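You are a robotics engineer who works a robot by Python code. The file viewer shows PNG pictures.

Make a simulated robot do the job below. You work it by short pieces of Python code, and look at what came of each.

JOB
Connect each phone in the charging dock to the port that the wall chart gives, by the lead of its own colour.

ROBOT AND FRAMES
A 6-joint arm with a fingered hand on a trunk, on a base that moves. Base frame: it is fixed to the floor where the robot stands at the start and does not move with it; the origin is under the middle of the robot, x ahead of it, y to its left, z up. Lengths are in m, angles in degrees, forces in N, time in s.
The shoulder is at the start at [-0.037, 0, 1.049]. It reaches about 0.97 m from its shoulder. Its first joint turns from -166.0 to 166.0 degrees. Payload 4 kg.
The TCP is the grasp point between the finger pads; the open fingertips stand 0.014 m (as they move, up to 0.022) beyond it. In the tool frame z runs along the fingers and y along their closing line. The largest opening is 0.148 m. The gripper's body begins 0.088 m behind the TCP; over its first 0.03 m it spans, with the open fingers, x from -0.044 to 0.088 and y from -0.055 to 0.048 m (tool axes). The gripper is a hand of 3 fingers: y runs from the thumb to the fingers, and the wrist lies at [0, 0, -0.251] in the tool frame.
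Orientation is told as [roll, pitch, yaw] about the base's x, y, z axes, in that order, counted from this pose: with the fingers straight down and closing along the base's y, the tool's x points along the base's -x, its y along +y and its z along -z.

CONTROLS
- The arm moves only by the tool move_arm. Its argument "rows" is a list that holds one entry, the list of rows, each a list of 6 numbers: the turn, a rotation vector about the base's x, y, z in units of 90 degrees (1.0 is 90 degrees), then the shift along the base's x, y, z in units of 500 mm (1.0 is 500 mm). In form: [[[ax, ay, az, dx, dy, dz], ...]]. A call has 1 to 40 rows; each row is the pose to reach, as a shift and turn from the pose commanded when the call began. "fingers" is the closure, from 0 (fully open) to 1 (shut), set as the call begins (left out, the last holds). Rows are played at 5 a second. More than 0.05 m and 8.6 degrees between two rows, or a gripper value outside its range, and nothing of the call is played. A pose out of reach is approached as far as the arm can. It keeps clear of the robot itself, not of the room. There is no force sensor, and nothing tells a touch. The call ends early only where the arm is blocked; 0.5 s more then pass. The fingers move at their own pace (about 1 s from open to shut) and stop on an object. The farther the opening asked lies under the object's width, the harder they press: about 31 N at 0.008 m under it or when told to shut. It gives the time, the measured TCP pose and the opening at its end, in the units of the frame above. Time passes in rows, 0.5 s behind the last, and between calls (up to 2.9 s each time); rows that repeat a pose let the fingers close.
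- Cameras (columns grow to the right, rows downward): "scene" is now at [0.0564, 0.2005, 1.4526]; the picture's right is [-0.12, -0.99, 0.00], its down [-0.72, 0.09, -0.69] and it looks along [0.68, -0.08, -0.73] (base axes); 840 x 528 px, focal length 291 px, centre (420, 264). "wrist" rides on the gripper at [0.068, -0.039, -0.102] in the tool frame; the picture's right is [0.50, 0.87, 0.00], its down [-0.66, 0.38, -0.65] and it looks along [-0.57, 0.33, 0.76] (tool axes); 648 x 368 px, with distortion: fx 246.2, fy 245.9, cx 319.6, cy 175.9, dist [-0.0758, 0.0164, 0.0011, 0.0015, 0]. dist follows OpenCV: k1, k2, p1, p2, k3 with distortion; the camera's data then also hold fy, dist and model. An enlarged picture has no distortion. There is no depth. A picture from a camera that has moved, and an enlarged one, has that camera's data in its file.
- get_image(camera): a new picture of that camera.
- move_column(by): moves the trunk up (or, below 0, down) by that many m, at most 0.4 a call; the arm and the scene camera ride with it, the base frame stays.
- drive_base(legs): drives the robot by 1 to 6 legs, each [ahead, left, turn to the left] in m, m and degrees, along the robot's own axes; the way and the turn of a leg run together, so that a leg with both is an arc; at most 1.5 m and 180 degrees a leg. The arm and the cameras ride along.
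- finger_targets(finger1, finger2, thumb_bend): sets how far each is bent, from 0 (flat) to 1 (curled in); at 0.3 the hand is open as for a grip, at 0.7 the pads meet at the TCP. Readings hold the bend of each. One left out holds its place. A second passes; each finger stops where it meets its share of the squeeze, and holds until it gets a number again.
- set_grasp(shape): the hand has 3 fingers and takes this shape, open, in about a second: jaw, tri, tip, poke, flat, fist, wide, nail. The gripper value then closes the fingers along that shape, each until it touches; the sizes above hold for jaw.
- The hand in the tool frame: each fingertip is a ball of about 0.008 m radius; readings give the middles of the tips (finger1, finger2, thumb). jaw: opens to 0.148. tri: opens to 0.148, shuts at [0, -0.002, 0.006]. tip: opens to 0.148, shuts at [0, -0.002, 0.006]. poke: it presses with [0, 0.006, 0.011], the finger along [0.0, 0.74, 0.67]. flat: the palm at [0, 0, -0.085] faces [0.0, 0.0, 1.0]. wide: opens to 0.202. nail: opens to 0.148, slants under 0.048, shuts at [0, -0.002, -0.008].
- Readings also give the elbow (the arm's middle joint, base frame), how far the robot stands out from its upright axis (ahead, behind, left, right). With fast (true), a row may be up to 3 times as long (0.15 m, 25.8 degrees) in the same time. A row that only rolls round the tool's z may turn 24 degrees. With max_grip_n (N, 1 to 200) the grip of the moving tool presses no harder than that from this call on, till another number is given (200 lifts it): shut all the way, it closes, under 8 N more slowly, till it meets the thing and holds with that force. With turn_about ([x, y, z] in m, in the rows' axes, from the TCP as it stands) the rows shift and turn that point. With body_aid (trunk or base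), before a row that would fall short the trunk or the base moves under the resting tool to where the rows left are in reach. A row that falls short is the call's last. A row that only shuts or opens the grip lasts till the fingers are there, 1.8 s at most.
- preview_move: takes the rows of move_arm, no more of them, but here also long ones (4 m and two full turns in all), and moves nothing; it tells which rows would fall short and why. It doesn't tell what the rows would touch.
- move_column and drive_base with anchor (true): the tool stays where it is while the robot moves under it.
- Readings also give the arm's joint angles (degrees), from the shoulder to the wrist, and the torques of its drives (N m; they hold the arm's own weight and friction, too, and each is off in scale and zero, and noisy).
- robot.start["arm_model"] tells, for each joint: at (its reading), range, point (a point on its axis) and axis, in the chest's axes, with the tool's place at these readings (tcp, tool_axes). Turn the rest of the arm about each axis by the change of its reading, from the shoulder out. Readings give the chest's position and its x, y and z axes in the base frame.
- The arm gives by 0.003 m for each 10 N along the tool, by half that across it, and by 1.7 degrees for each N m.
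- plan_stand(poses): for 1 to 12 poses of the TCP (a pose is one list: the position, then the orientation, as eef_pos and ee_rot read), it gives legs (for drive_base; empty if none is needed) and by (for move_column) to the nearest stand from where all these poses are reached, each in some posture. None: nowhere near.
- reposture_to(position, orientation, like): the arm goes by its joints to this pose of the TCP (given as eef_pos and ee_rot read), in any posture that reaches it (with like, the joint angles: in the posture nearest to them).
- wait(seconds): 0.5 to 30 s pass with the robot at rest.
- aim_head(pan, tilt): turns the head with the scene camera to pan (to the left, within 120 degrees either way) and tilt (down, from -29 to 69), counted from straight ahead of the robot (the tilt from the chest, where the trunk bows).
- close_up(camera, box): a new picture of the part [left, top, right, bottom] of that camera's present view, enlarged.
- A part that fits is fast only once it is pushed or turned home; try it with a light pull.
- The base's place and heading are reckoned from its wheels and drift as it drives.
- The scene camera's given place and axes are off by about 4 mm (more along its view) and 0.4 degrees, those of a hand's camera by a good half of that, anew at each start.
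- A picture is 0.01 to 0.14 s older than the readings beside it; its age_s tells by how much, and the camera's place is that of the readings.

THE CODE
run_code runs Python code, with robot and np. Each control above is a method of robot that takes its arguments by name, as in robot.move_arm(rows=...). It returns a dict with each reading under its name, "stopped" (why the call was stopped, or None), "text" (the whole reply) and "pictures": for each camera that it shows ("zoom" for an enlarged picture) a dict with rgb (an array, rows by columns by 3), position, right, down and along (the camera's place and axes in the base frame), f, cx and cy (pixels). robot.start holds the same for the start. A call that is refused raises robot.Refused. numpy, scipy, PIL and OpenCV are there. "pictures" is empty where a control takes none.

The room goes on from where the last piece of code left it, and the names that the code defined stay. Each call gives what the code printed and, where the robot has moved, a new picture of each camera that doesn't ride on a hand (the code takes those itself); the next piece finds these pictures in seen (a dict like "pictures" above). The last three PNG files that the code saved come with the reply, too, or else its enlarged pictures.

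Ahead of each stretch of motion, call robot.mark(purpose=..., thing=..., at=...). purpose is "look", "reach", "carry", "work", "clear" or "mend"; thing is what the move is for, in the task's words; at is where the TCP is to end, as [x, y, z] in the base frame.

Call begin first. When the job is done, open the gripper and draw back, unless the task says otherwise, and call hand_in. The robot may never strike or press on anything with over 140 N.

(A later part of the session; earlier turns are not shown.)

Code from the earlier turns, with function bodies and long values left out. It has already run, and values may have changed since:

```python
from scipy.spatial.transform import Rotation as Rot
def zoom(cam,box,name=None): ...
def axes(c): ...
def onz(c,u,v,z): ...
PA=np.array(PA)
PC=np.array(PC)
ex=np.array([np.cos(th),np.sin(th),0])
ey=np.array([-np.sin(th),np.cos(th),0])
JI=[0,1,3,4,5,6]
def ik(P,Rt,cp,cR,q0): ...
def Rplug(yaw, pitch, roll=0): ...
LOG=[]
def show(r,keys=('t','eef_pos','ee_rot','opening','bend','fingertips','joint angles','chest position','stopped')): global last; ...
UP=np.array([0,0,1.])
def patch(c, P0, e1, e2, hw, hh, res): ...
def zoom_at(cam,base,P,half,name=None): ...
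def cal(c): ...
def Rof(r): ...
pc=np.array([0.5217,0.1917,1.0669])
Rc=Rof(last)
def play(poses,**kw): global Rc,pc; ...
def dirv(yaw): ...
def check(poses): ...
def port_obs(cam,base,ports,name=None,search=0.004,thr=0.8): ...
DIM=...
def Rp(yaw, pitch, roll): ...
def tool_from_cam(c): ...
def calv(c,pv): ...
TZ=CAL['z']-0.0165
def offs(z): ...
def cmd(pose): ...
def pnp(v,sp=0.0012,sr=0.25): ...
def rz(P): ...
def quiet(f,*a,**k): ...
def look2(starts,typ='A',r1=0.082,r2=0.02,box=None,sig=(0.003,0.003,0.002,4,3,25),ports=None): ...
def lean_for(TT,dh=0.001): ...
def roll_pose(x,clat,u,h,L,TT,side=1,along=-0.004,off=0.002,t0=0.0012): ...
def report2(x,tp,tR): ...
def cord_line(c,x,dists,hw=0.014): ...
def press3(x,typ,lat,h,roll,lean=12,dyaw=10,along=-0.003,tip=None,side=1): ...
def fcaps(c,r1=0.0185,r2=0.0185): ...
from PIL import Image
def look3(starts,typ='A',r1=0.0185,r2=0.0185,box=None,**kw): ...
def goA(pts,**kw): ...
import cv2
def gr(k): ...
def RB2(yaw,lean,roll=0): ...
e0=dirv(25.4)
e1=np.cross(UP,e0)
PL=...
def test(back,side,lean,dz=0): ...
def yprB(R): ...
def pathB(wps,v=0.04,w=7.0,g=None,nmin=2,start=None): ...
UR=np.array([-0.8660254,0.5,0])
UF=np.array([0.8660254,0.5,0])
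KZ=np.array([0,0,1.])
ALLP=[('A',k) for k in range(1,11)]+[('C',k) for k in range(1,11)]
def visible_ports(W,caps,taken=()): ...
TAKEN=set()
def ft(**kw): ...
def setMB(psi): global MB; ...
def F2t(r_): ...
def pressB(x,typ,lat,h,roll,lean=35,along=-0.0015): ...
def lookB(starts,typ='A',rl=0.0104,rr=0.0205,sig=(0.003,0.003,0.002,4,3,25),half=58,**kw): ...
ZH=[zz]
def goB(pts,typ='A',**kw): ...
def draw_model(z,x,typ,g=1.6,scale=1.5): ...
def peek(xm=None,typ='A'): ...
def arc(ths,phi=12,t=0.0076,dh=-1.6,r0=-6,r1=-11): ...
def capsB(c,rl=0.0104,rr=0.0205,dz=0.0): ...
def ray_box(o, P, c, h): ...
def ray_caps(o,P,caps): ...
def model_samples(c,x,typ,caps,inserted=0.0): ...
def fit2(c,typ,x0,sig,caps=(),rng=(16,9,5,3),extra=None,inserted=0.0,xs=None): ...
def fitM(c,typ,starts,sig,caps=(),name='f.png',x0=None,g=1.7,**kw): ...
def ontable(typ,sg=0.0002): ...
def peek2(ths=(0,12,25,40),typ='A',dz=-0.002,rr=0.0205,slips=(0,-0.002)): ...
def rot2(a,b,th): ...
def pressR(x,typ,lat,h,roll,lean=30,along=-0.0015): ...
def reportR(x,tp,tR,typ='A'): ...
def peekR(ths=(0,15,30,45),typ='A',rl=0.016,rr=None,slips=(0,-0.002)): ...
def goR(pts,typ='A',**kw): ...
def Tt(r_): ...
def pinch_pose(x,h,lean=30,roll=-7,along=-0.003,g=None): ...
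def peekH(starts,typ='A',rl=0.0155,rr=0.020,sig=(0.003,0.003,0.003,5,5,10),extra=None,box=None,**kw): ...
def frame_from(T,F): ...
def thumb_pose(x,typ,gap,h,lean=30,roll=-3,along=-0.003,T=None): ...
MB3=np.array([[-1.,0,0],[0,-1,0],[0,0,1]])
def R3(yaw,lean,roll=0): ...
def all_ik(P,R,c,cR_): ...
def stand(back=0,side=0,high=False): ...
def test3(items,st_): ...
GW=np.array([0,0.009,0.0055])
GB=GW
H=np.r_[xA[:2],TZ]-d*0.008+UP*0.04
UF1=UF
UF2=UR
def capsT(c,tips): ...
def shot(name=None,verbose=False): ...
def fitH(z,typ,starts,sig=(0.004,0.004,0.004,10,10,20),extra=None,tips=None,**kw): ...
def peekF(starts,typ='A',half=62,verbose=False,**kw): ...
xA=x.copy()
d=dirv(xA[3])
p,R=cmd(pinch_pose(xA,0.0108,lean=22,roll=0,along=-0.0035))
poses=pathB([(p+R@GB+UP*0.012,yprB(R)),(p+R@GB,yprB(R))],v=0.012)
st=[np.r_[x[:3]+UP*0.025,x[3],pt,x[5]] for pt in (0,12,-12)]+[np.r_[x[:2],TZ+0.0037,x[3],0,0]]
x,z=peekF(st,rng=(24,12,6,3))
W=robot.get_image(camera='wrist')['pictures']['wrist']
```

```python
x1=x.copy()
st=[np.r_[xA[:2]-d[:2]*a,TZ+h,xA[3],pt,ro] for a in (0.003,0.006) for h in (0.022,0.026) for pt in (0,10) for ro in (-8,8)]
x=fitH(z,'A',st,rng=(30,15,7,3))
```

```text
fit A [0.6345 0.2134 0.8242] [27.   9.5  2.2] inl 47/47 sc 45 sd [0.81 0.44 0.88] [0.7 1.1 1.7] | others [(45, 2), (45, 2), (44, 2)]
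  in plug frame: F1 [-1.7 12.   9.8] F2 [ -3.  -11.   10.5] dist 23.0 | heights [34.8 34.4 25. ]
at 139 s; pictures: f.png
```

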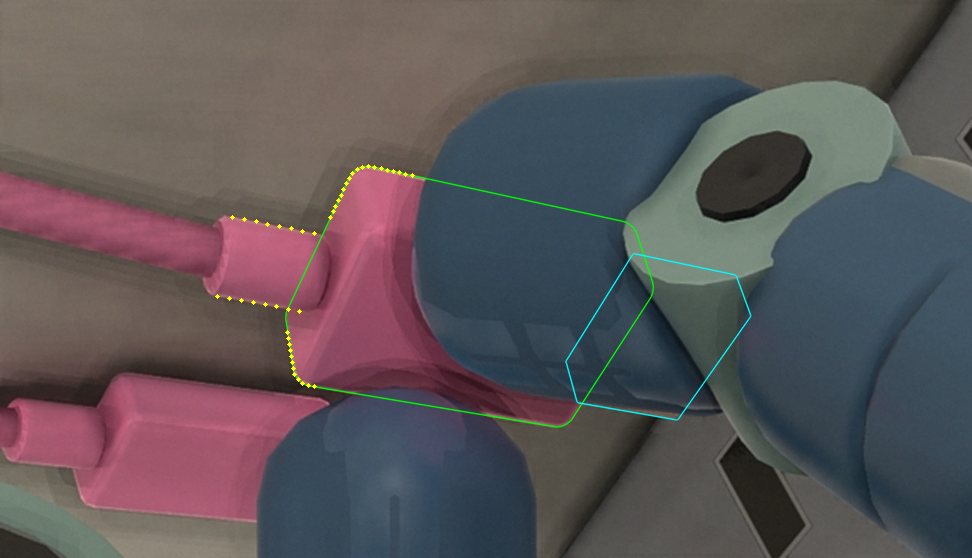

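```python
xH=x.copy();zH=z
S=robot.get_image(camera='scene')['pictures']['scene'];Sc=cal(S)
def D2B(a,b,h=0.0): return e0*a+e1*b+UP*(TZ+h)
ims=[]
for e in (0.3,0.12,-0.15,-0.35):
    zz=cal(zoom_at('scene',Sc,D2B(0.41,e),70))
    im,A_,B_=patch(zz,D2B(0.41,e),-e1,e0,0.06,0.04,0.0002)
    im=np.ascontiguousarray(np.clip(im*1.4,0,255).astype(np.uint8))
    for k in range(-30,31,10):
        cv2.line(im,(0,int(im.shape[0]/2-k*5)),(12,int(im.shape[0]/2-k*5)),(255,255,0));cv2.putText(im,str(410+k),(14,int(im.shape[0]/2-k*5)+4),0,0.4,(255,255,0))
    ims.append(im)
Image.fromarray(np.vstack([np.hstack(ims[:2]),np.hstack(ims[2:])])).save('m.png')
```

```text
at 139 s; pictures: m.png
```

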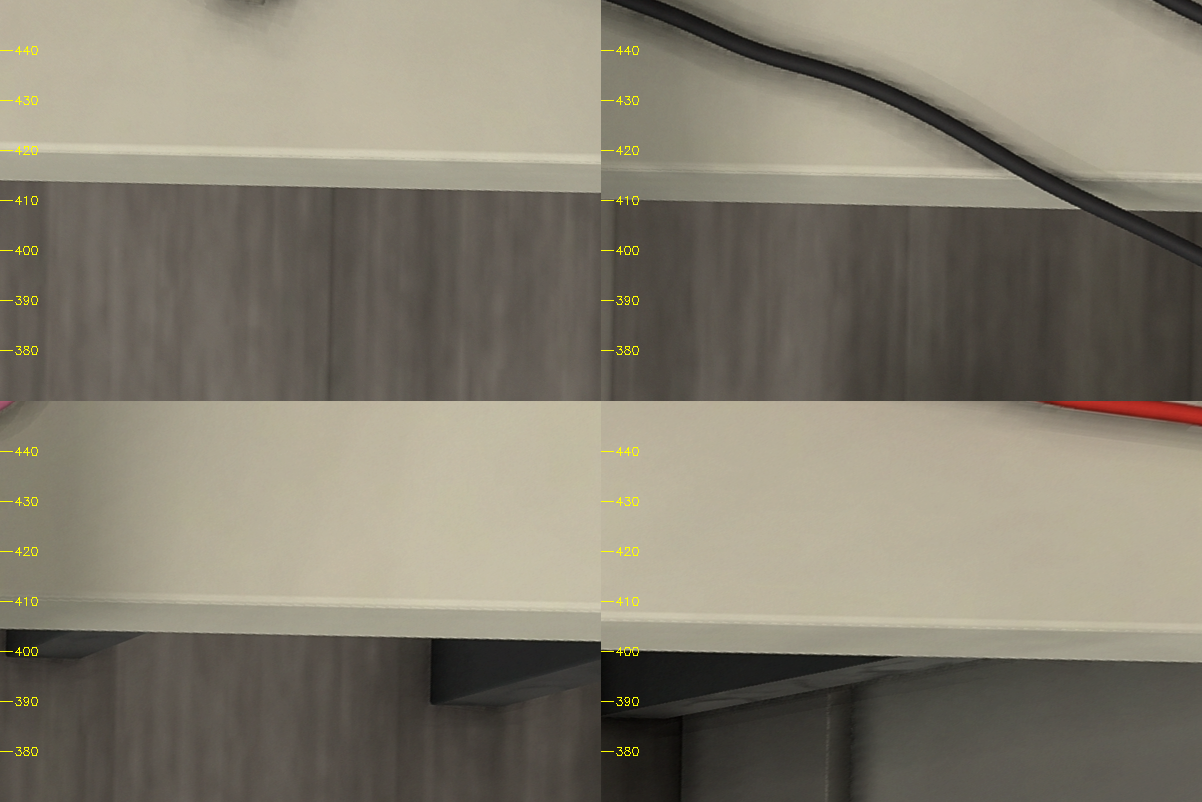

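```python
EDGE=0.4121;YD=24.17
def DB(a,b,h=0.0): return ex*a+ey*b+UP*(TZ+h)
def ikA(P,a,st_,g=GW,q0=None):
    R=Rplug(*a);c,cR_=st_;w=cR_.T@(P-R@g-R[:,2]*0.251-c);j1=-np.degrees(np.arctan2(w[1],w[0]-0.03))
    best=None
    for j4 in (0,70,-70):
        q,e=ik(P-R@g,R,c,cR_,[j1,10,0,100,j4,50,np.clip(-(a[0]-YD)-j1-j4,-160,160)])
        if best is None or e+abs(q[4])*1e-6<best[1]+abs(best[0][4])*1e-6: best=(q,e)
    return '%s%s'%(np.round(best[0][JI]).astype(int).tolist(),' ERR%.3f'%best[1] if best[1]>1e-3 else '')
for back in (0,0.1,0.17):
    st_=stand(back);print('back',back)
    for k in (0,4,9): print('  A%d'%(k+1),ikA(PA[k]-ex*0.016,(YD,25,0),st_),'  C',ikA(PC[k]-ex*0.016,(YD,25,90),st_))
    for n,v in PL.items(): print('  ',n,ikA(e0*v[0][0]+e1*v[0][1]+UP*0.81,(v[0][2]+25.4,20,0),st_),end=';')
    print()
    for e in (-0.36,-0.28,-0.2,-0.12): print('  st right',e,[ikA(DB(EDGE,e,0.005),(YD-72,22,ro),st_) for ro in (0,30,62)])
    for e in (0.26,0.18,0.1,0.02): print('  st left',e,[ikA(DB(EDGE,e,0.005),(YD+72,22,ro),st_) for ro in (0,-30,-62)])
```

```text
back 0
  A1 [-25, 4, 114, -32, 30, 49]   C [10, 20, 124, -74, -86, 113]
  A5 [1, -1, 120, 1, 22, -1]   C [31, 27, 112, 89, 98, -61]
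  A10 [32, 8, 110, 36, 33, -57]   C [49, 43, 81, 81, 113, -47]
   brown [-36, 34, 65, -30, 66, 83];   purple [-45, 14, 102, 10, 63, -119];   black [-42, -8, 133, 7, 29, -44];   orange [-18, -2, 121, 16, 33, -53];   yellow [-13, -1, 121, 1, 28, -11];   pink [1, -3, 122, -5, 27, 13];   blue [38, 12, 105, 30, 64, -127];   red [50, 3, 120, 28, 65, -147];   green [27, 41, 50, 1, 96, -172] ERR0.271;   white [39, 20, 91, 5, 39, 12];
  st right -0.36 ['[55, -10, 140, 10, 22, 12]', '[79, -4, 146, 80, 43, -63]', '[92, 19, 147, 91, 77, -85] ERR0.002']
  st right -0.28 ['[42, -20, 147, -7, 25, 39] ERR0.010', '[73, -13, 147, 67, 43, -45] ERR0.144', '[93, 17, 147, 83, 79, -82] ERR0.193']
  st right -0.2 ['[20, -26, 147, -21, 37, 70] ERR0.081', '[58, -27, 147, 49, 40, -13] ERR0.276', '[93, 14, 147, 77, 80, -78] ERR0.385']
  st right -0.12 ['[-8, -27, 147, -31, 50, 102] ERR0.094', '[12, -39, 147, -6, 34, 72] ERR0.343', '[89, 0, 147, 71, 80, -61] ERR0.573']
  st left 0.26 ['[-53, -11, 140, -8, 22, -14]', '[-77, -5, 147, -80, 43, 63]', '[-91, 18, 147, -90, 77, 85] ERR0.014']
  st left 0.18 ['[-39, -21, 147, 8, 25, -41] ERR0.016', '[-72, -14, 147, -66, 43, 44] ERR0.153', '[-92, 17, 147, -83, 79, 82] ERR0.205']
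  st left 0.1 ['[-17, -26, 147, 22, 38, -72] ERR0.084', '[-55, -28, 147, -47, 40, 10] ERR0.282', '[-92, 13, 147, -76, 80, 77] ERR0.396']
  st left 0.02 ['[11, -26, 147, 31, 50, -104] ERR0.092', '[-6, -39, 147, 12, 35, -81] ERR0.344', '[-87, -3, 147, -70, 79, 58] ERR0.584']
back 0.1
  A1 [-20, 16, 94, -22, 35, 35]   C [8, 29, 103, -74, -81, 123]
  A5 [1, 12, 101, 0, 29, 0]   C [26, 35, 93, 94, 94, -50]
  A10 [26, 19, 91, 26, 37, -41]   C [42, 53, 58, 89, 108, -32]
   brown [-31, 60, 12, -25, 87, 66] ERR0.020;   purple [-38, 24, 83, 9, 73, -124];   black [-32, 2, 118, 13, 36, -58];   orange [-14, 11, 102, 16, 40, -55];   yellow [-11, 11, 101, 3, 35, -15];   pink [1, 10, 103, -5, 34, 12];   blue [32, 22, 85, 29, 69, -116];   red [40, 11, 105, 28, 66, -135];   green [27, 63, 6, 7, 115, -172] ERR0.221;   white [33, 32, 67, 0, 50, 21];
  st right -0.36 ['[41, -2, 127, -7, 26, 40]', '[59, -2, 139, 85, 31, -52]', '[73, 15, 145, -72, -70, 100]']
  st right -0.28 ['[28, -9, 134, -19, 29, 62]', '[49, -12, 147, 88, 24, -47] ERR0.019', '[68, 11, 147, -73, -68, 104] ERR0.150']
  st right -0.2 ['[12, -14, 138, -29, 35, 84]', '[31, -19, 147, 54, 13, 0] ERR0.117', '[60, 3, 147, -75, -61, 113] ERR0.319']
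  st right -0.12 ['[-6, -14, 139, -35, 43, 104]', '[3, -23, 147, -38, 16, 110] ERR0.157', '[31, -16, 147, -69, -30, 134] ERR0.448']
  st left 0.26 ['[-39, -3, 127, 8, 26, -41]', '[-58, -3, 139, -85, 31, 52]', '[-72, 15, 145, 72, -70, -100]']
  st left 0.18 ['[-27, -9, 134, 20, 29, -62]', '[-48, -12, 147, -88, 24, 46] ERR0.020', '[-67, 10, 147, -107, 68, 76] ERR0.151']
  st left 0.1 ['[-11, -14, 138, 30, 35, -85]', '[-30, -20, 147, -53, 13, -1] ERR0.117', '[-58, 3, 147, -105, 61, 67] ERR0.321']
  st left 0.02 ['[7, -14, 139, 35, 43, -105]', '[-2, -23, 147, 39, 17, -112] ERR0.158', '[-29, -17, 147, -111, 29, 46] ERR0.449']
back 0.17
  A1 [-18, 26, 77, -17, 41, 27]   C [7, 36, 87, -75, -78, 132]
  A5 [0, 21, 84, 0, 36, 0]   C [23, 42, 75, 96, 91, -40]
  A10 [23, 28, 74, 20, 44, -32]   C [39, 69, 23, 96, 104, -13]
   brown [-28, 61, 12, -25, 80, 64] ERR0.167;   purple [-34, 34, 65, 9, 82, -127];   black [-27, 9, 106, 15, 41, -63];   orange [-13, 20, 86, 15, 47, -55];   yellow [-9, 21, 85, 4, 42, -17];   pink [1, 20, 87, -4, 40, 12];   blue [28, 32, 67, 27, 74, -109];   red [35, 18, 93, 28, 69, -128];   green [25, 62, 8, 6, 109, -172] ERR0.311;   white [30, 46, 41, -2, 63, 25];
  st right -0.36 ['[34, 4, 117, -13, 31, 50]', '[49, 1, 131, 84, 24, -42]', '[61, 15, 140, -62, -64, 103]']
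  st right -0.28 ['[23, -1, 123, -22, 33, 68]', '[38, -7, 140, 92, 16, -43]', '[53, 9, 147, -55, -62, 101] ERR0.060']
  st right -0.2 ['[9, -4, 126, -29, 38, 86]', '[22, -13, 145, 114, 5, -54]', '[40, 2, 147, -50, -51, 105] ERR0.203']
  st right -0.12 ['[-5, -5, 127, -33, 44, 101]', '[2, -16, 147, -88, 11, 161] ERR0.009', '[15, -6, 147, -18, -31, 93] ERR0.292']
  st left 0.26 ['[-33, 4, 117, 13, 31, -50]', '[-48, 2, 131, -83, 24, 42]', '[-60, 15, 139, 62, -64, -104]']
  st left 0.18 ['[-22, -1, 123, 22, 33, -68]', '[-37, -6, 139, -92, 16, 43]', '[-52, 9, 147, 55, -62, -101] ERR0.056']
  st left 0.1 ['[-9, -4, 126, 29, 38, -85]', '[-22, -13, 145, -113, 5, 53]', '[-40, 2, 147, 50, -51, -105] ERR0.199']
  st left 0.02 ['[6, -5, 127, 34, 44, -101]', '[-1, -16, 147, 88, 11, -161] ERR0.009', '[-14, -6, 147, 19, -32, -93] ERR0.291']
at 139 s; pictures: none, as the robot has not moved
```

```python
ES=-0.385
P0=pc+Rc@GB;a0=yprB(Rc)
Pst=DB(EDGE+0.002,ES,0.035)
poses=pathB([(P0+UP*0.06-ex*0.03-ey*0.02,a0+[-8,0,0]),(DB(0.48,-0.27,0.11),(YD-50,22,0)),(Pst,(YD-76,22,0))],v=0.035)
Q=check(poses)
robot.mark(purpose='carry',thing='pink lead, big plug: to the table edge for a regrip',at=list(map(float,poses[-1][0])))
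def inhand(x,z):
    tp,tR=tool_from_cam(z);return tR.T@(x[:3]-tp),tR.T@Rp(*x[3:6])
def from_hand(h,tp,tR):
    R=tR@h[1];y,p,r_=Rot.from_matrix(R).as_euler('ZYX',degrees=True);return np.r_[tp+tR@h[0],y,-p,r_]
HI=inhand(xH,zH)
r=play(poses)
W=robot.get_image(camera='wrist')['pictures']['wrist'];Wc=cal(W);tp,tR=tool_from_cam(Wc)
x0=from_hand(HI,tp,tR)
z=cal(zoom_at('wrist',Wc,x0[:3],62))
x=fitH(z,'A',[x0,x0+[0,0,0,8,0,0],x0+[0,0,0,-8,0,0],x0+[0,0,0,0,10,0]],rng=(24,12,6,3))
Image.fromarray(np.clip(W['rgb']*1.3,0,255).astype(np.uint8)).resize((1296,736),Image.LANCZOS).save('w.png')
```

```text
rows 18 end [ 57. -10. 133.   7.  28.  16.] min|J5| 28 max step [8. 4. 2. 3. 4. 4.] ikerr 0.0
{'t': 142.2, 'eef_pos': [0.5403, -0.0343, 0.912], 'fingertips': [[0.009, 0.0001, 0.0033], [-0.0116, 0.0071, 0.006], [0.0, 0.0297, -0.0391]], 'joint angles': [40.1, -26.4, 0.0, 131.9, 6.6, 42.4, 7.2], 'joint torques': [1.13, -3.04, -0.39, -7.97, 0.15, -0.22, -0.03], 'stopped': None}
  err mm [ 11.3 139.2  76.1] deg [-0.02  0.14 27.63]
fit A [ 0.5486 -0.0393  0.8978] [-16.3  14.9  -5.3] inl 17/49 sc -10 sd [0.68 2.09 1.71] [1.9 1.4 3.1] | others [(-13, -5), (-15, -4), (-15, -14)]
  in plug frame: F1 [-4.4  9.8 13.8] F2 [  0.  -11.5  10.8] dist 21.9 | heights [109.8 110.   98.6]
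at 143 s; pictures: scene, f.png, w.png
```

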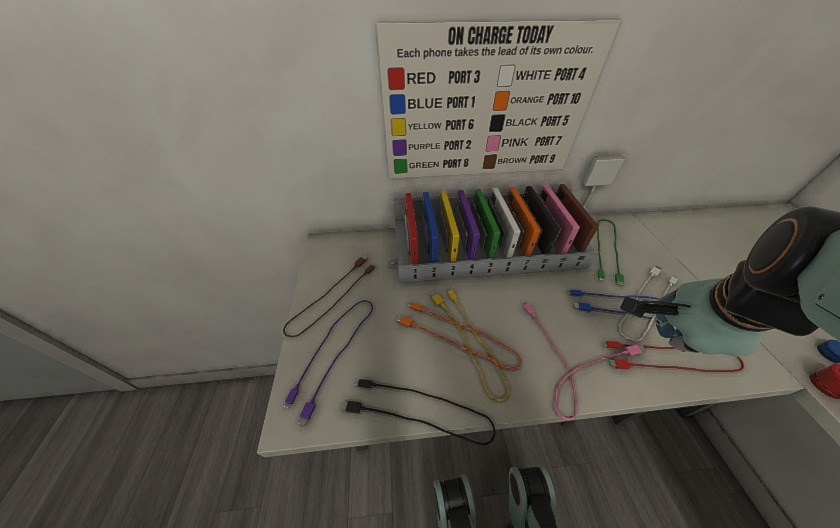

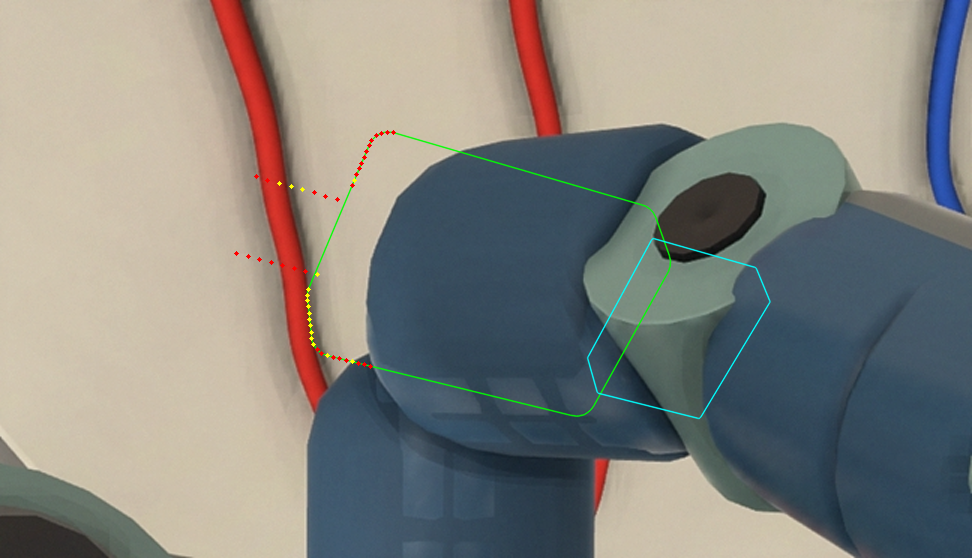

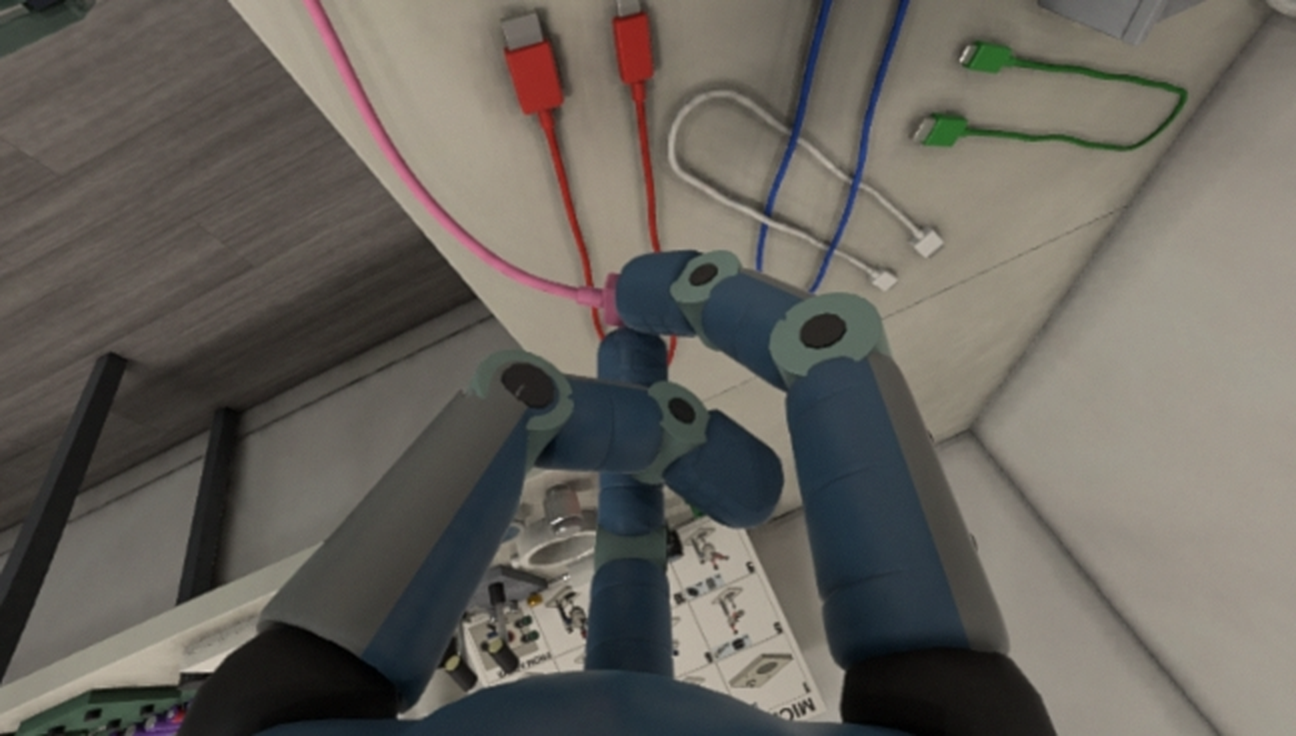

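```python
print(r['text'])
S=robot.get_image(camera='scene')['pictures']['scene']
zz=zoom('scene',(490,270,770,446));Image.fromarray(zz['rgb']).resize((1260,792),Image.LANCZOS).save('s.png')
W=robot.get_image(camera='wrist')['pictures']['wrist']
Image.fromarray(np.clip(W['rgb']*1.3,0,255).astype(np.uint8)).resize((1296,736),Image.LANCZOS).save('w.png')
print([np.round(p,3).tolist() for p,R in poses[7:13]])
```

```text
t: 142.2
eef_pos: [0.5403, -0.0343, 0.912]
ee_rot: [21.9, -0.1, -114.2]
opening: 0.0366
shape: fingers
bend: [0.71, 0.67, 1.0]
fingertips: [[0.009, 0.0001, 0.0033], [-0.0116, 0.0071, 0.006], [0.0, 0.0297, -0.0391]]
joint angles: [40.1, -26.4, 0.0, 131.9, 6.6, 42.4, 7.2]
joint torques: [1.13, -3.04, -0.39, -7.97, 0.15, -0.22, -0.03]
elbow: [0.1415, 0.1029, 1.2613]
out of reach, approached as far as the arm can: row 12 (row 12: the arm would meet the robot's body; short by 0.031 m and 5.0 degrees)
joints allow a turn about the tool's z of: [0.0, -180.0]
trunk travel left (down, up): [-0.05, 0.267]
robot x, y, heading: [0.21, 0.0431, 24.7]
stands out: [0.312, 0.314, 0.343, 0.26]
chest position: [0.1642, 0.0212, 0.9016]
chest axes: [[0.8827, 0.4062, -0.2361], [-0.418, 0.9084, 0.0], [0.2145, 0.0987, 0.9717]]
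head pan, tilt: [-6.8, 46.6]
[[0.566, 0.07, 0.908], [0.556, 0.034, 0.91], [0.547, -0.002, 0.911], [0.541, -0.035, 0.911], [0.537, -0.065, 0.908], [0.533, -0.095, 0.897]]
at 143 s; pictures: s.png, w.png
```

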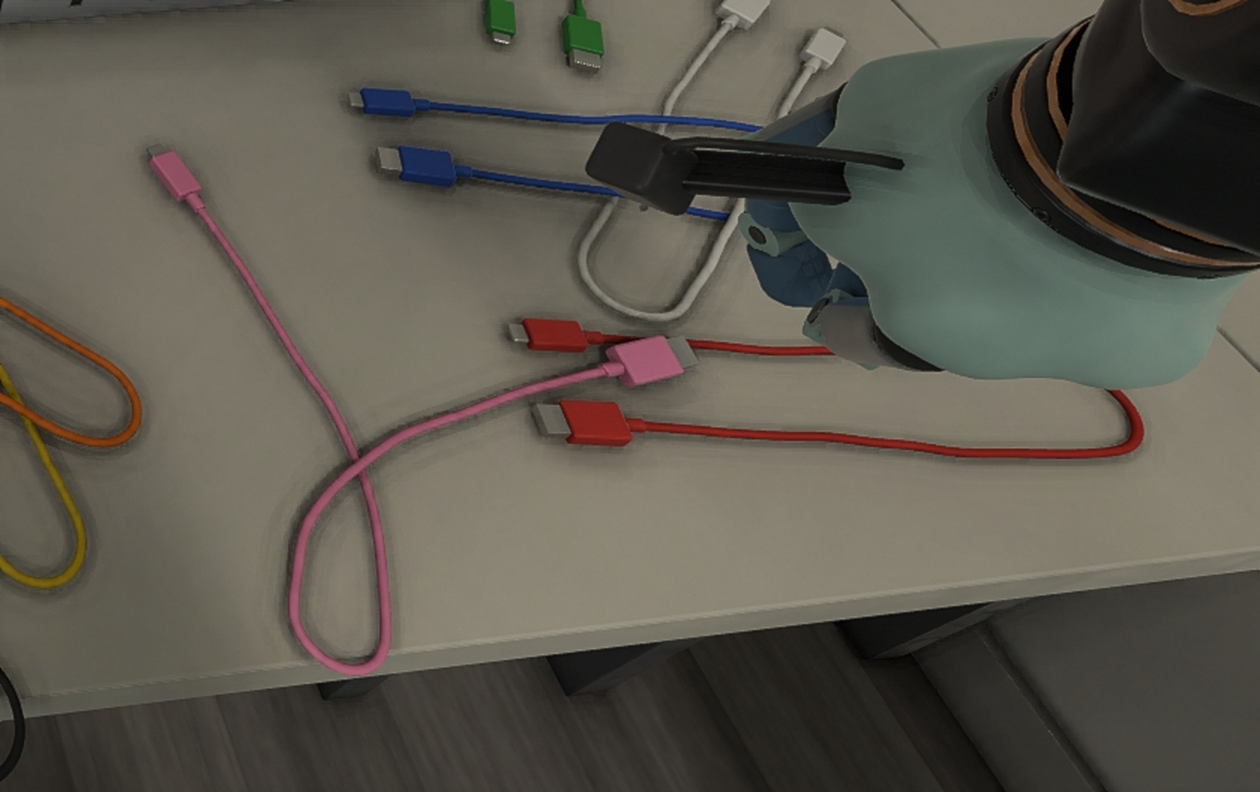

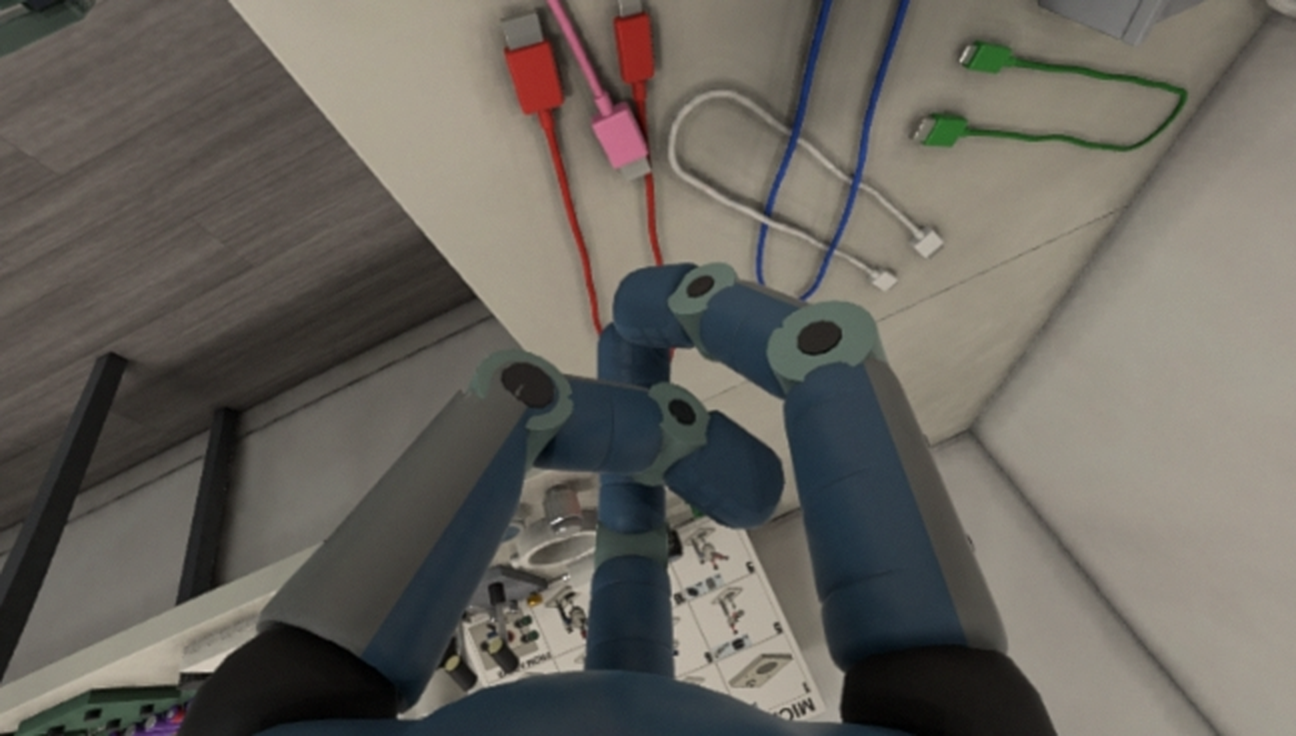

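```python
pc,Rc=np.array(poses[10][0]),np.array(poses[10][1]);print(np.degrees(Rot.from_matrix(Rof(r)@Rc.T).as_rotvec()))
def rows_of(ch,p0=None,R0=None):
    p0=pc if p0 is None else p0;R0=Rc if R0 is None else R0
    return [list(map(float,np.r_[Rot.from_matrix(R@R0.T).as_rotvec()/(np.pi/2),(p-p0)/0.5])) for p,R in ch]
def prev(poses):
    r=robot.preview_move(rows=[rows_of(poses)]);return r['text']
def play(poses,quiet_=False,**kw):
    global pc,Rc,last
    for i in range(0,len(poses),40):
        ch=poses[i:i+40]
        r=robot.move_arm(rows=[rows_of(ch)],**kw)
        pc,Rc=np.array(ch[-1][0]),np.array(ch[-1][1])
        e=np.array(r['eef_pos'])-pc
        last=r;LOG.append({k:v for k,v in r.items() if k not in('pictures','text')})
        print('t',r['t'],'tips',np.round(np.array(r['fingertips'])*1e3,1).tolist(),'q',np.round(np.array(r['joint angles'])[JI]).astype(int).tolist(),'tq',np.array(r['joint torques'])[JI].tolist(),'err',np.round(e*1e3,1))
        if r['stopped'] or 'out of reach' in r['text'] or np.linalg.norm(e)>0.012:
            print(r['text']);pc,Rc=np.array(r['eef_pos']),Rof(r);raise RuntimeError('move fell short')
    return r
def ft(**kw):
    global last
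    r=robot.finger_targets(**kw);last=r;LOG.append({k:v for k,v in r.items() if k not in('pictures','text')})
    print('t',r['t'],'bend',r['bend'],'tips',np.round(np.array(r['fingertips'])*1e3,1).tolist(),r['stopped'] or '');return r
Wc=cal(W);Pg=onz(Wc,310,69,TZ+0.005)
z=cal(zoom_at('wrist',Wc,Pg,45))
x,vis=fitM(z,'A',[np.r_[Pg,YD+yw,pt,ro] for yw in (-65,-78) for pt in (0,8) for ro in (-10,5)],(0.005,0.005,0.002,10,8,15),capsT(z,last['fingertips']),rng=(30,15,7,3),extra=ontable('A',0.0005))
print(x[:3]@ex,x[:3]@ey,x[3]-YD)
Pt=PC[9]+UP*0.05+ex*0.02
ps=pathB([(x[:3]+UP*0.03,(x[3],22,0)),(Pt+UP*0.01-ex*0.06,(YD,25,0)),(Pt,(YD+15,25,0)),(Pt,(YD+15,25,62))],v=0.04);check(ps);print(prev(ps))
```

```text
[-0.0491  0.1318 -0.1802]
fit A [ 0.5703 -0.0366  0.806 ] [-59.6   1.3  12.5] inl 216/228 sc 173 sd [0.1  0.13 0.26] [0.1 0.5 0.5] | others [(172, 13), (168, 12), (168, 13)]
0.5053331177696322 -0.26685091083422324 -83.77882022890009
rows 42 end [ 45.  42.  54.  64. 112. -43.] min|J5| 38 max step [ 2.  6.  7.  7.  6. 14.] ikerr 0.0
Traceback (most recent call last):
  File "code101", line 28, in <module>
    ps=pathB([(x[:3]+UP*0.03,(x[3],22,0)),(Pt+UP*0.01-ex*0.06,(YD,25,0)),(Pt,(YD+15,25,0)),(Pt,(YD+15,25,62))],v=0.04);check(ps);print(prev(ps))
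                                                                                                                                       ~~~~^^^^
  File "code101", line 6, in prev
    r=robot.preview_move(rows=[rows_of(poses)]);return r['text']
Refused: the rows must be a list of 1 to 40 entries
at 143 s; pictures: f.png
```

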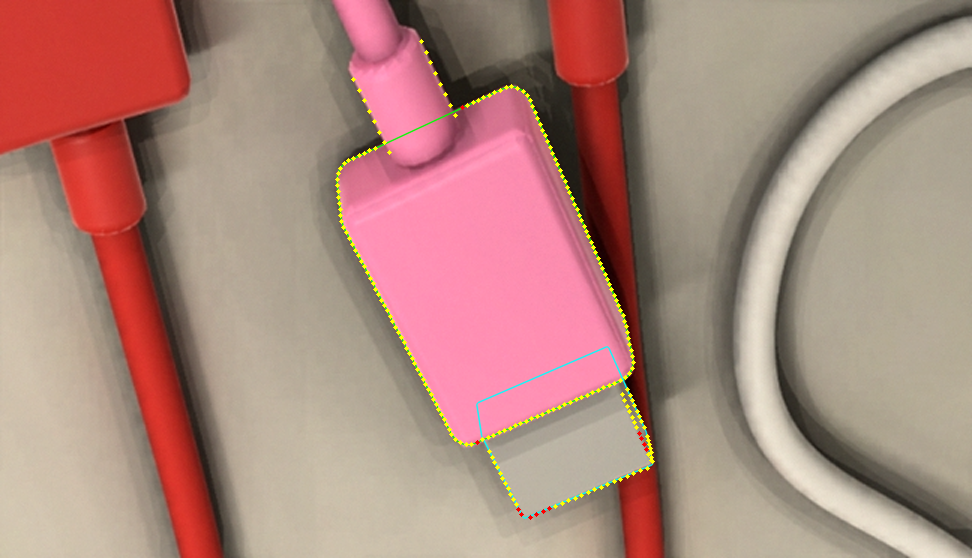

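```python
xPinkA=x.copy()
MB=MB3;GW=np.array([0,0.00875,0.0055]);GB=GW
def ikB(P,a,st_):
    R=R3(*a);o=all_ik(P-R@GW,R,*st_);o=[q for q in o if q[3]>-20] or o
    return [np.round(q).astype(int).tolist() for q in o]
st_=stand(0.06)
for k in (0,3,4,5,9): print('A%d'%(k+1),[ikB(PA[k]-ex*0.014,(YD,43,ro),st_) for ro in (0,13)])
for k in (0,4,9): print('C%d'%(k+1),ikB(PC[k]-ex*0.014,(YD,43,-90),st_),'wipe',[ikB(PC[k]+ex*0.01+UP*0.045,(YD,43,ro),st_) for ro in (0,-50)])
for n,v in PL.items(): print(n,ikB(e0*v[0][0]+e1*v[0][1]+UP*0.81,(v[0][2]+25.4,43,0),st_))
print('pink',ikB(x[:3],(x[3],43,0),st_))
```

```text
A1 [[[-24, 9, 114, 97, -20, 96]], [[-18, 7, 117, 70, -6, 129]]]
A4 [[[-6, 4, 120, 81, -5, 103]], [[1, 4, 121, 104, 10, 84]]]
A5 [[[1, 4, 121, -16, -1, -164], [1, 4, 121, 164, 1, 16]], [[8, 5, 121, 96, 15, 89]]]
A6 [[[7, 4, 120, 98, 6, 78]], [[14, 6, 119, 91, 21, 91]]]
A10 [[[30, 12, 111, 79, 25, 84]], [[35, 15, 106, 77, 39, 93]]]
C1 [[-41, 36, 94, 83, -95, 50]] wipe [[[-24, 4, 100, 136, -29, 55]], [[-38, 20, 91, 102, -70, 55]]]
C5 [[-25, 25, 114, 71, -86, 61]] wipe [[], [[-20, 7, 108, 93, -53, 57]]]
C10 [[3, 20, 123, 47, -73, 73]] wipe [[[30, 7, 97, 49, 33, 119]], [[10, 4, 111, 77, -26, 62]]]
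brown [[-38, 42, 58, 125, -67, 96]]
purple [[-33, 28, 83, 27, 85, 46]]
black [[-25, -4, 135, 73, 30, 60]]
orange [[-8, 4, 122, 73, 32, 68]]
yellow [[-9, 2, 125, 107, 8, 61]]
pink [[-1, 0, 127, 63, -8, 125]]
blue [[41, 25, 91, 48, 81, 46]]
red [[50, 18, 106, 41, 84, 29]]
green []
white [[32, 20, 97, 141, -14, 59]]
pink [[9, 0, 129, 117, -45, 125]]
at 143 s; pictures: none, as the robot has not moved
```

```python
robot.mark(purpose='mend',thing='stand back so the arm clears the body',at=list(map(float,pc-e0*0.06)))
b0=np.array(last['robot x, y, heading'])
r=robot.drive_base(legs=[[-0.06,0,0]]);show(r,('t','eef_pos','robot x, y, heading','chest position','stopped'))
b1=np.array(r['robot x, y, heading']);dRz=Rot.from_euler('z',b1[2]-b0[2],degrees=True).as_matrix()
pc=np.r_[b1[:2],0]+dRz@(pc-np.r_[b0[:2],0]);Rc=dRz@Rc;print(pc)
r=ft(finger1=0.632,finger2=0.632)
S=robot.get_image(camera='scene')['pictures']['scene'];Sc=cal(S)
def scene_fit(typ,P,yaw,name='f.png',dys=(0,-8,8)):
    S=robot.get_image(camera='scene')['pictures']['scene'];Sc=cal(S)
    z=cal(zoom_at('scene',Sc,P,42));T=DIM[typ]['T']
    return fitM(z,typ,[np.r_[P[:2],TZ+T/2-0.0002,yaw+dy,0,0] for dy in dys],(0.008,0.008,0.0003,12,1,1),rng=(24,12,6,3),name=name)[0]
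xo=scene_fit('A',e0*0.617+e1*0.133+UP*0.803,57+25.4)
```

```text
{'t': 144.5, 'eef_pos': [0.4845, -0.0589, 0.9128], 'robot x, y, heading': [0.1576, 0.0184, 24.6], 'chest position': [0.1097, -0.0052, 0.9016], 'stopped': None}
[ 0.488  -0.0603  0.9109]
t 146.0 bend [0.63, 0.63, 0.99] tips [[18.6, 10.5, 5.7], [-17.7, 11.1, 6.0], [0.1, 27.9, -38.0]] 
fit A [0.4987 0.384  0.8028] [82.8 -0.2  0.3] inl 131/161 sc 95 sd [0.21 0.1  0.29] [0.4 0.5 0.7] | others [(95, 0), (95, 0)]
at 146 s; pictures: scene, f.png
```

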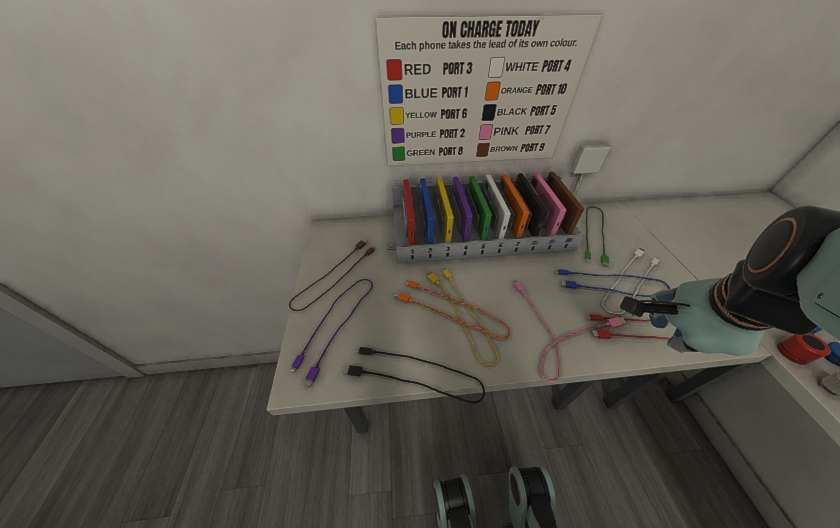

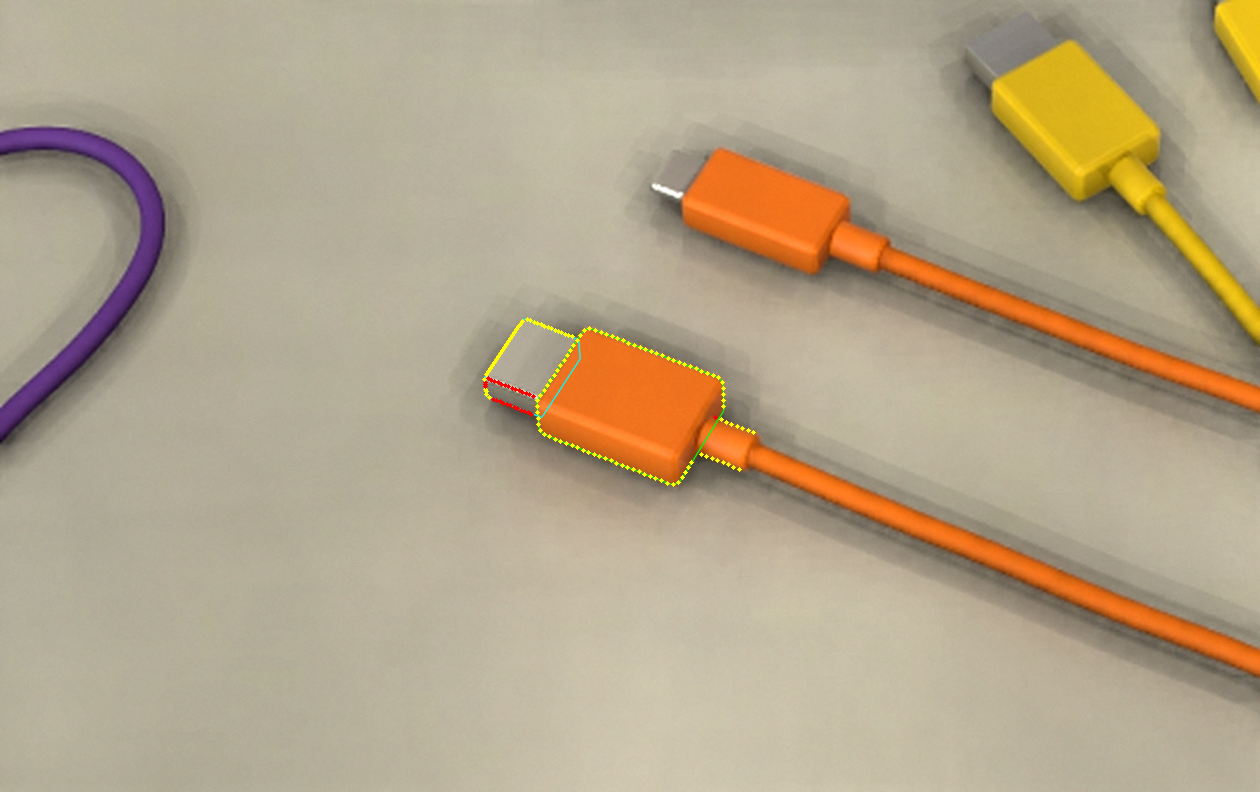

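```python
pc=(pc+2*np.array(LOG[-2]['eef_pos']))/3
def dock_check():
    S=robot.get_image(camera='scene')['pictures']['scene'];Sc=cal(S);out=[]
    v=port_obs('scene',S,[p for p in ALLP if p not in TAKEN],search=0.007)
    for typ,k,q in v['obs']:
        P=(PA if typ=='A' else PC)[k];o=np.array(Sc['position']);dv=axes(Sc).T@np.r_[q,1];X=o+dv*(P[2]-o[2])/dv[2]
        out.append([P@ey,(X-P)@ex,(X-P)@ey])
    out=np.array(out);a=np.polyfit(out[:,0],out[:,1],1)
    print('n',len(out),'d ex mm',round(out[:,1].mean()*1e3,2),'d ey mm',round(out[:,2].mean()*1e3,2),'yaw deg',round(-np.degrees(a[0]),3),'sd',out[:,1:].std(0)*1e3);return out
o=dock_check()
xA=xo.copy();xA[4:]=0;d=dirv(xA[3]);s=np.cross(UP,d)
print(yprB(Rc))
P0=pc+Rc@GB
H=np.r_[xA[:2],TZ]-d*0.015+UP*0.035
poses=pathB([(DB(0.58,-0.08,0.10),(105,8,0)),(H,(xA[3],43,0))],v=0.04)
Q=check(poses);print(np.round(Q[::2,:6]));print(prev(poses))
```

```text
n 20 d ex mm 0.31 d ey mm 0.78 yaw deg 0.018 sd [0.0864 0.0645]
[155.8801 -22.0002   0.0013]
rows 19 end [ -6.  -0. 123.  67.  35.  72.] min|J5| 35 max step [ 5.  4.  5. 10.  7. 12.] ikerr 0.0
[[ 39. -26. 131.   5.  43.  10.]
 [ 32. -23. 127.  -2.  46.  27.]
 [ 22. -16. 119.  -7.  54.  50.]
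 [ 16.  -9. 109.  -4.  63.  67.]
 [ 12.  -4. 103.   3.  68.  78.]
 [  9.  -1. 100.  12.  67.  87.]
 [  6.  -0. 104.  24.  60.  93.]
 [  1.  -1. 113.  40.  47.  90.]
 [ -4.  -1. 120.  59.  37.  79.]
 [ -6.  -0. 123.  67.  35.  72.]]
every row is in reach
fingertips at the last pose, as now bent (base frame): [[0.515, 0.366, 0.832], [0.479, 0.37, 0.832], [0.492, 0.326, 0.853]]
at 146 s; pictures: scene, 935_zoom.png, 936_zoom.png, 937_zoom.png
```

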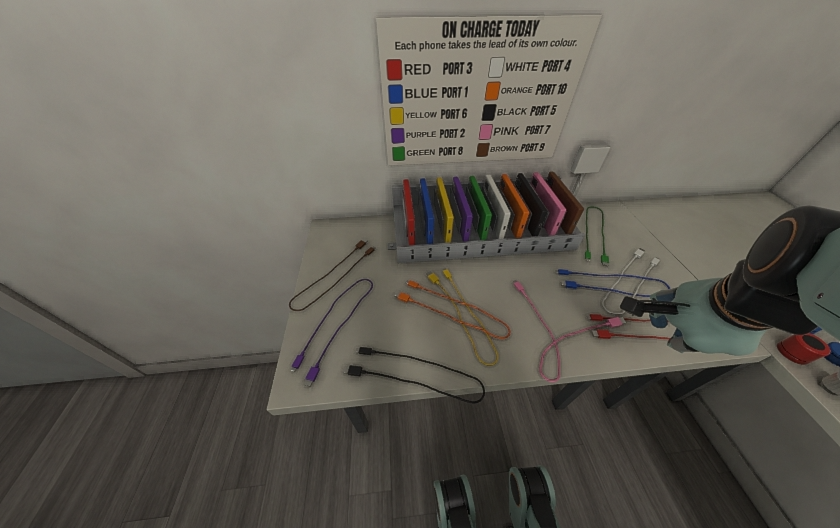

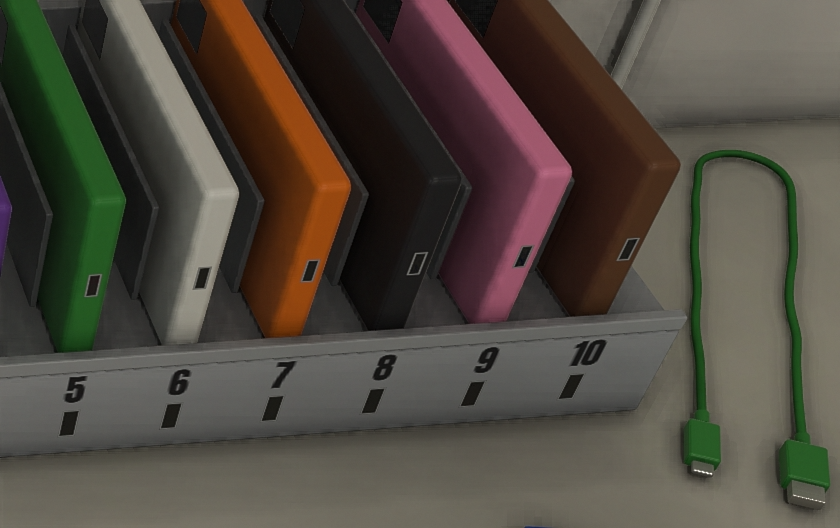

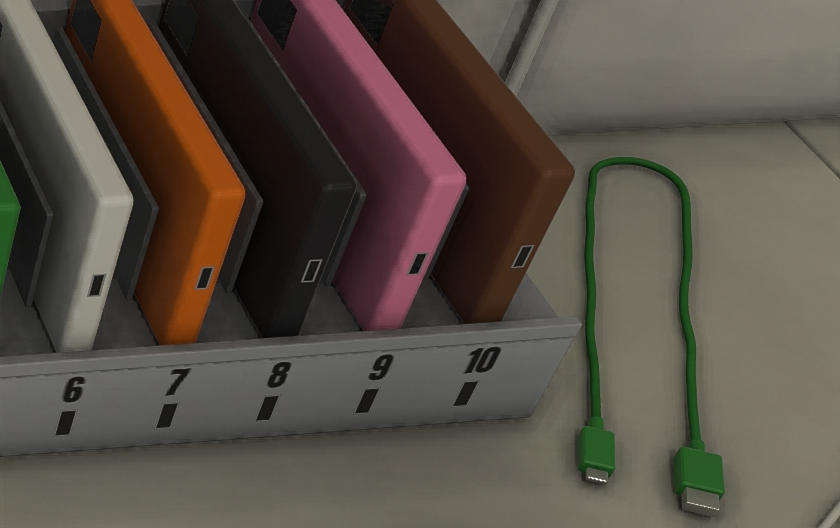

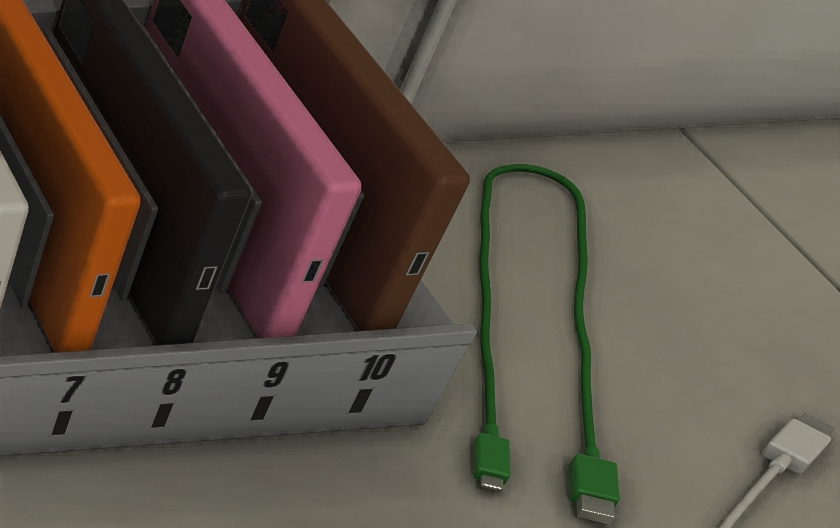

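```python
sh_=ex*0.00031+ey*0.00078;PA=PA+sh_;PC=PC+sh_
robot.mark(purpose='reach',thing='orange lead, big plug',at=list(map(float,poses[-1][0])))
r=play(poses,max_grip_n=6)
def fitH(z,typ,starts,sig=(0.004,0.004,0.004,10,10,20),extra=None,tips=None,**kw):
    tips=np.array(last['fingertips'] if tips is None else tips);tp,tR=tool_from_cam(z)
    x,vis=fitM(z,typ,starts,sig,capsT(z,tips),extra=extra,**kw);Rl=Rp(*x[3:6])
    Rr=tp+tR@(tips[0]-[0,0,0.0005]);L=tp+tR@(tips[1]-[0,0,0.0005])
    print('  plug frame: L',np.round(Rl.T@(L-x[:3])*1e3,1),'R',np.round(Rl.T@(Rr-x[:3])*1e3,1),'dist',round(np.linalg.norm(L-Rr)*1e3,1),'| heights L,R,plug',np.round((np.array([L[2],Rr[2],x[2]])-TZ)*1e3,1),'hand',np.round(yprB(tR),1))
    return x
x,z=peekF([xA],extra=ontable('A'),verbose=True)
W=robot.get_image(camera='wrist')['pictures']['wrist']
Image.fromarray(np.clip(W['rgb']*1.3,0,255).astype(np.uint8)).resize((972,552),Image.LANCZOS).save('w.png')
```

```text
t 150.3 tips [[18.6, 10.5, 5.7], [-17.7, 11.1, 6.0], [0.1, 27.9, -38.0]] q [-6, 0, 122, 67, 35, 73] tq [0.82, -13.3, -7.02, 0.7, 0.28, 0.05] err [ 1.1  1.1 -0.7]
no ports in view
fit A [0.4997 0.3841 0.8037] [80.7  3.6 -0.9] inl 79/154 sc 15 sd [0.12 0.13 0.25] [0.5 1.  0.9] | others []
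  plug frame: L [-13.7  16.4  29.5] R [-12.1 -19.8  29.5] dist 36.3 | heights L,R,plug [32.9 33.5  4.5] hand [82.8 42.7  0.1]
at 150 s; pictures: scene, f.png, w.png
```

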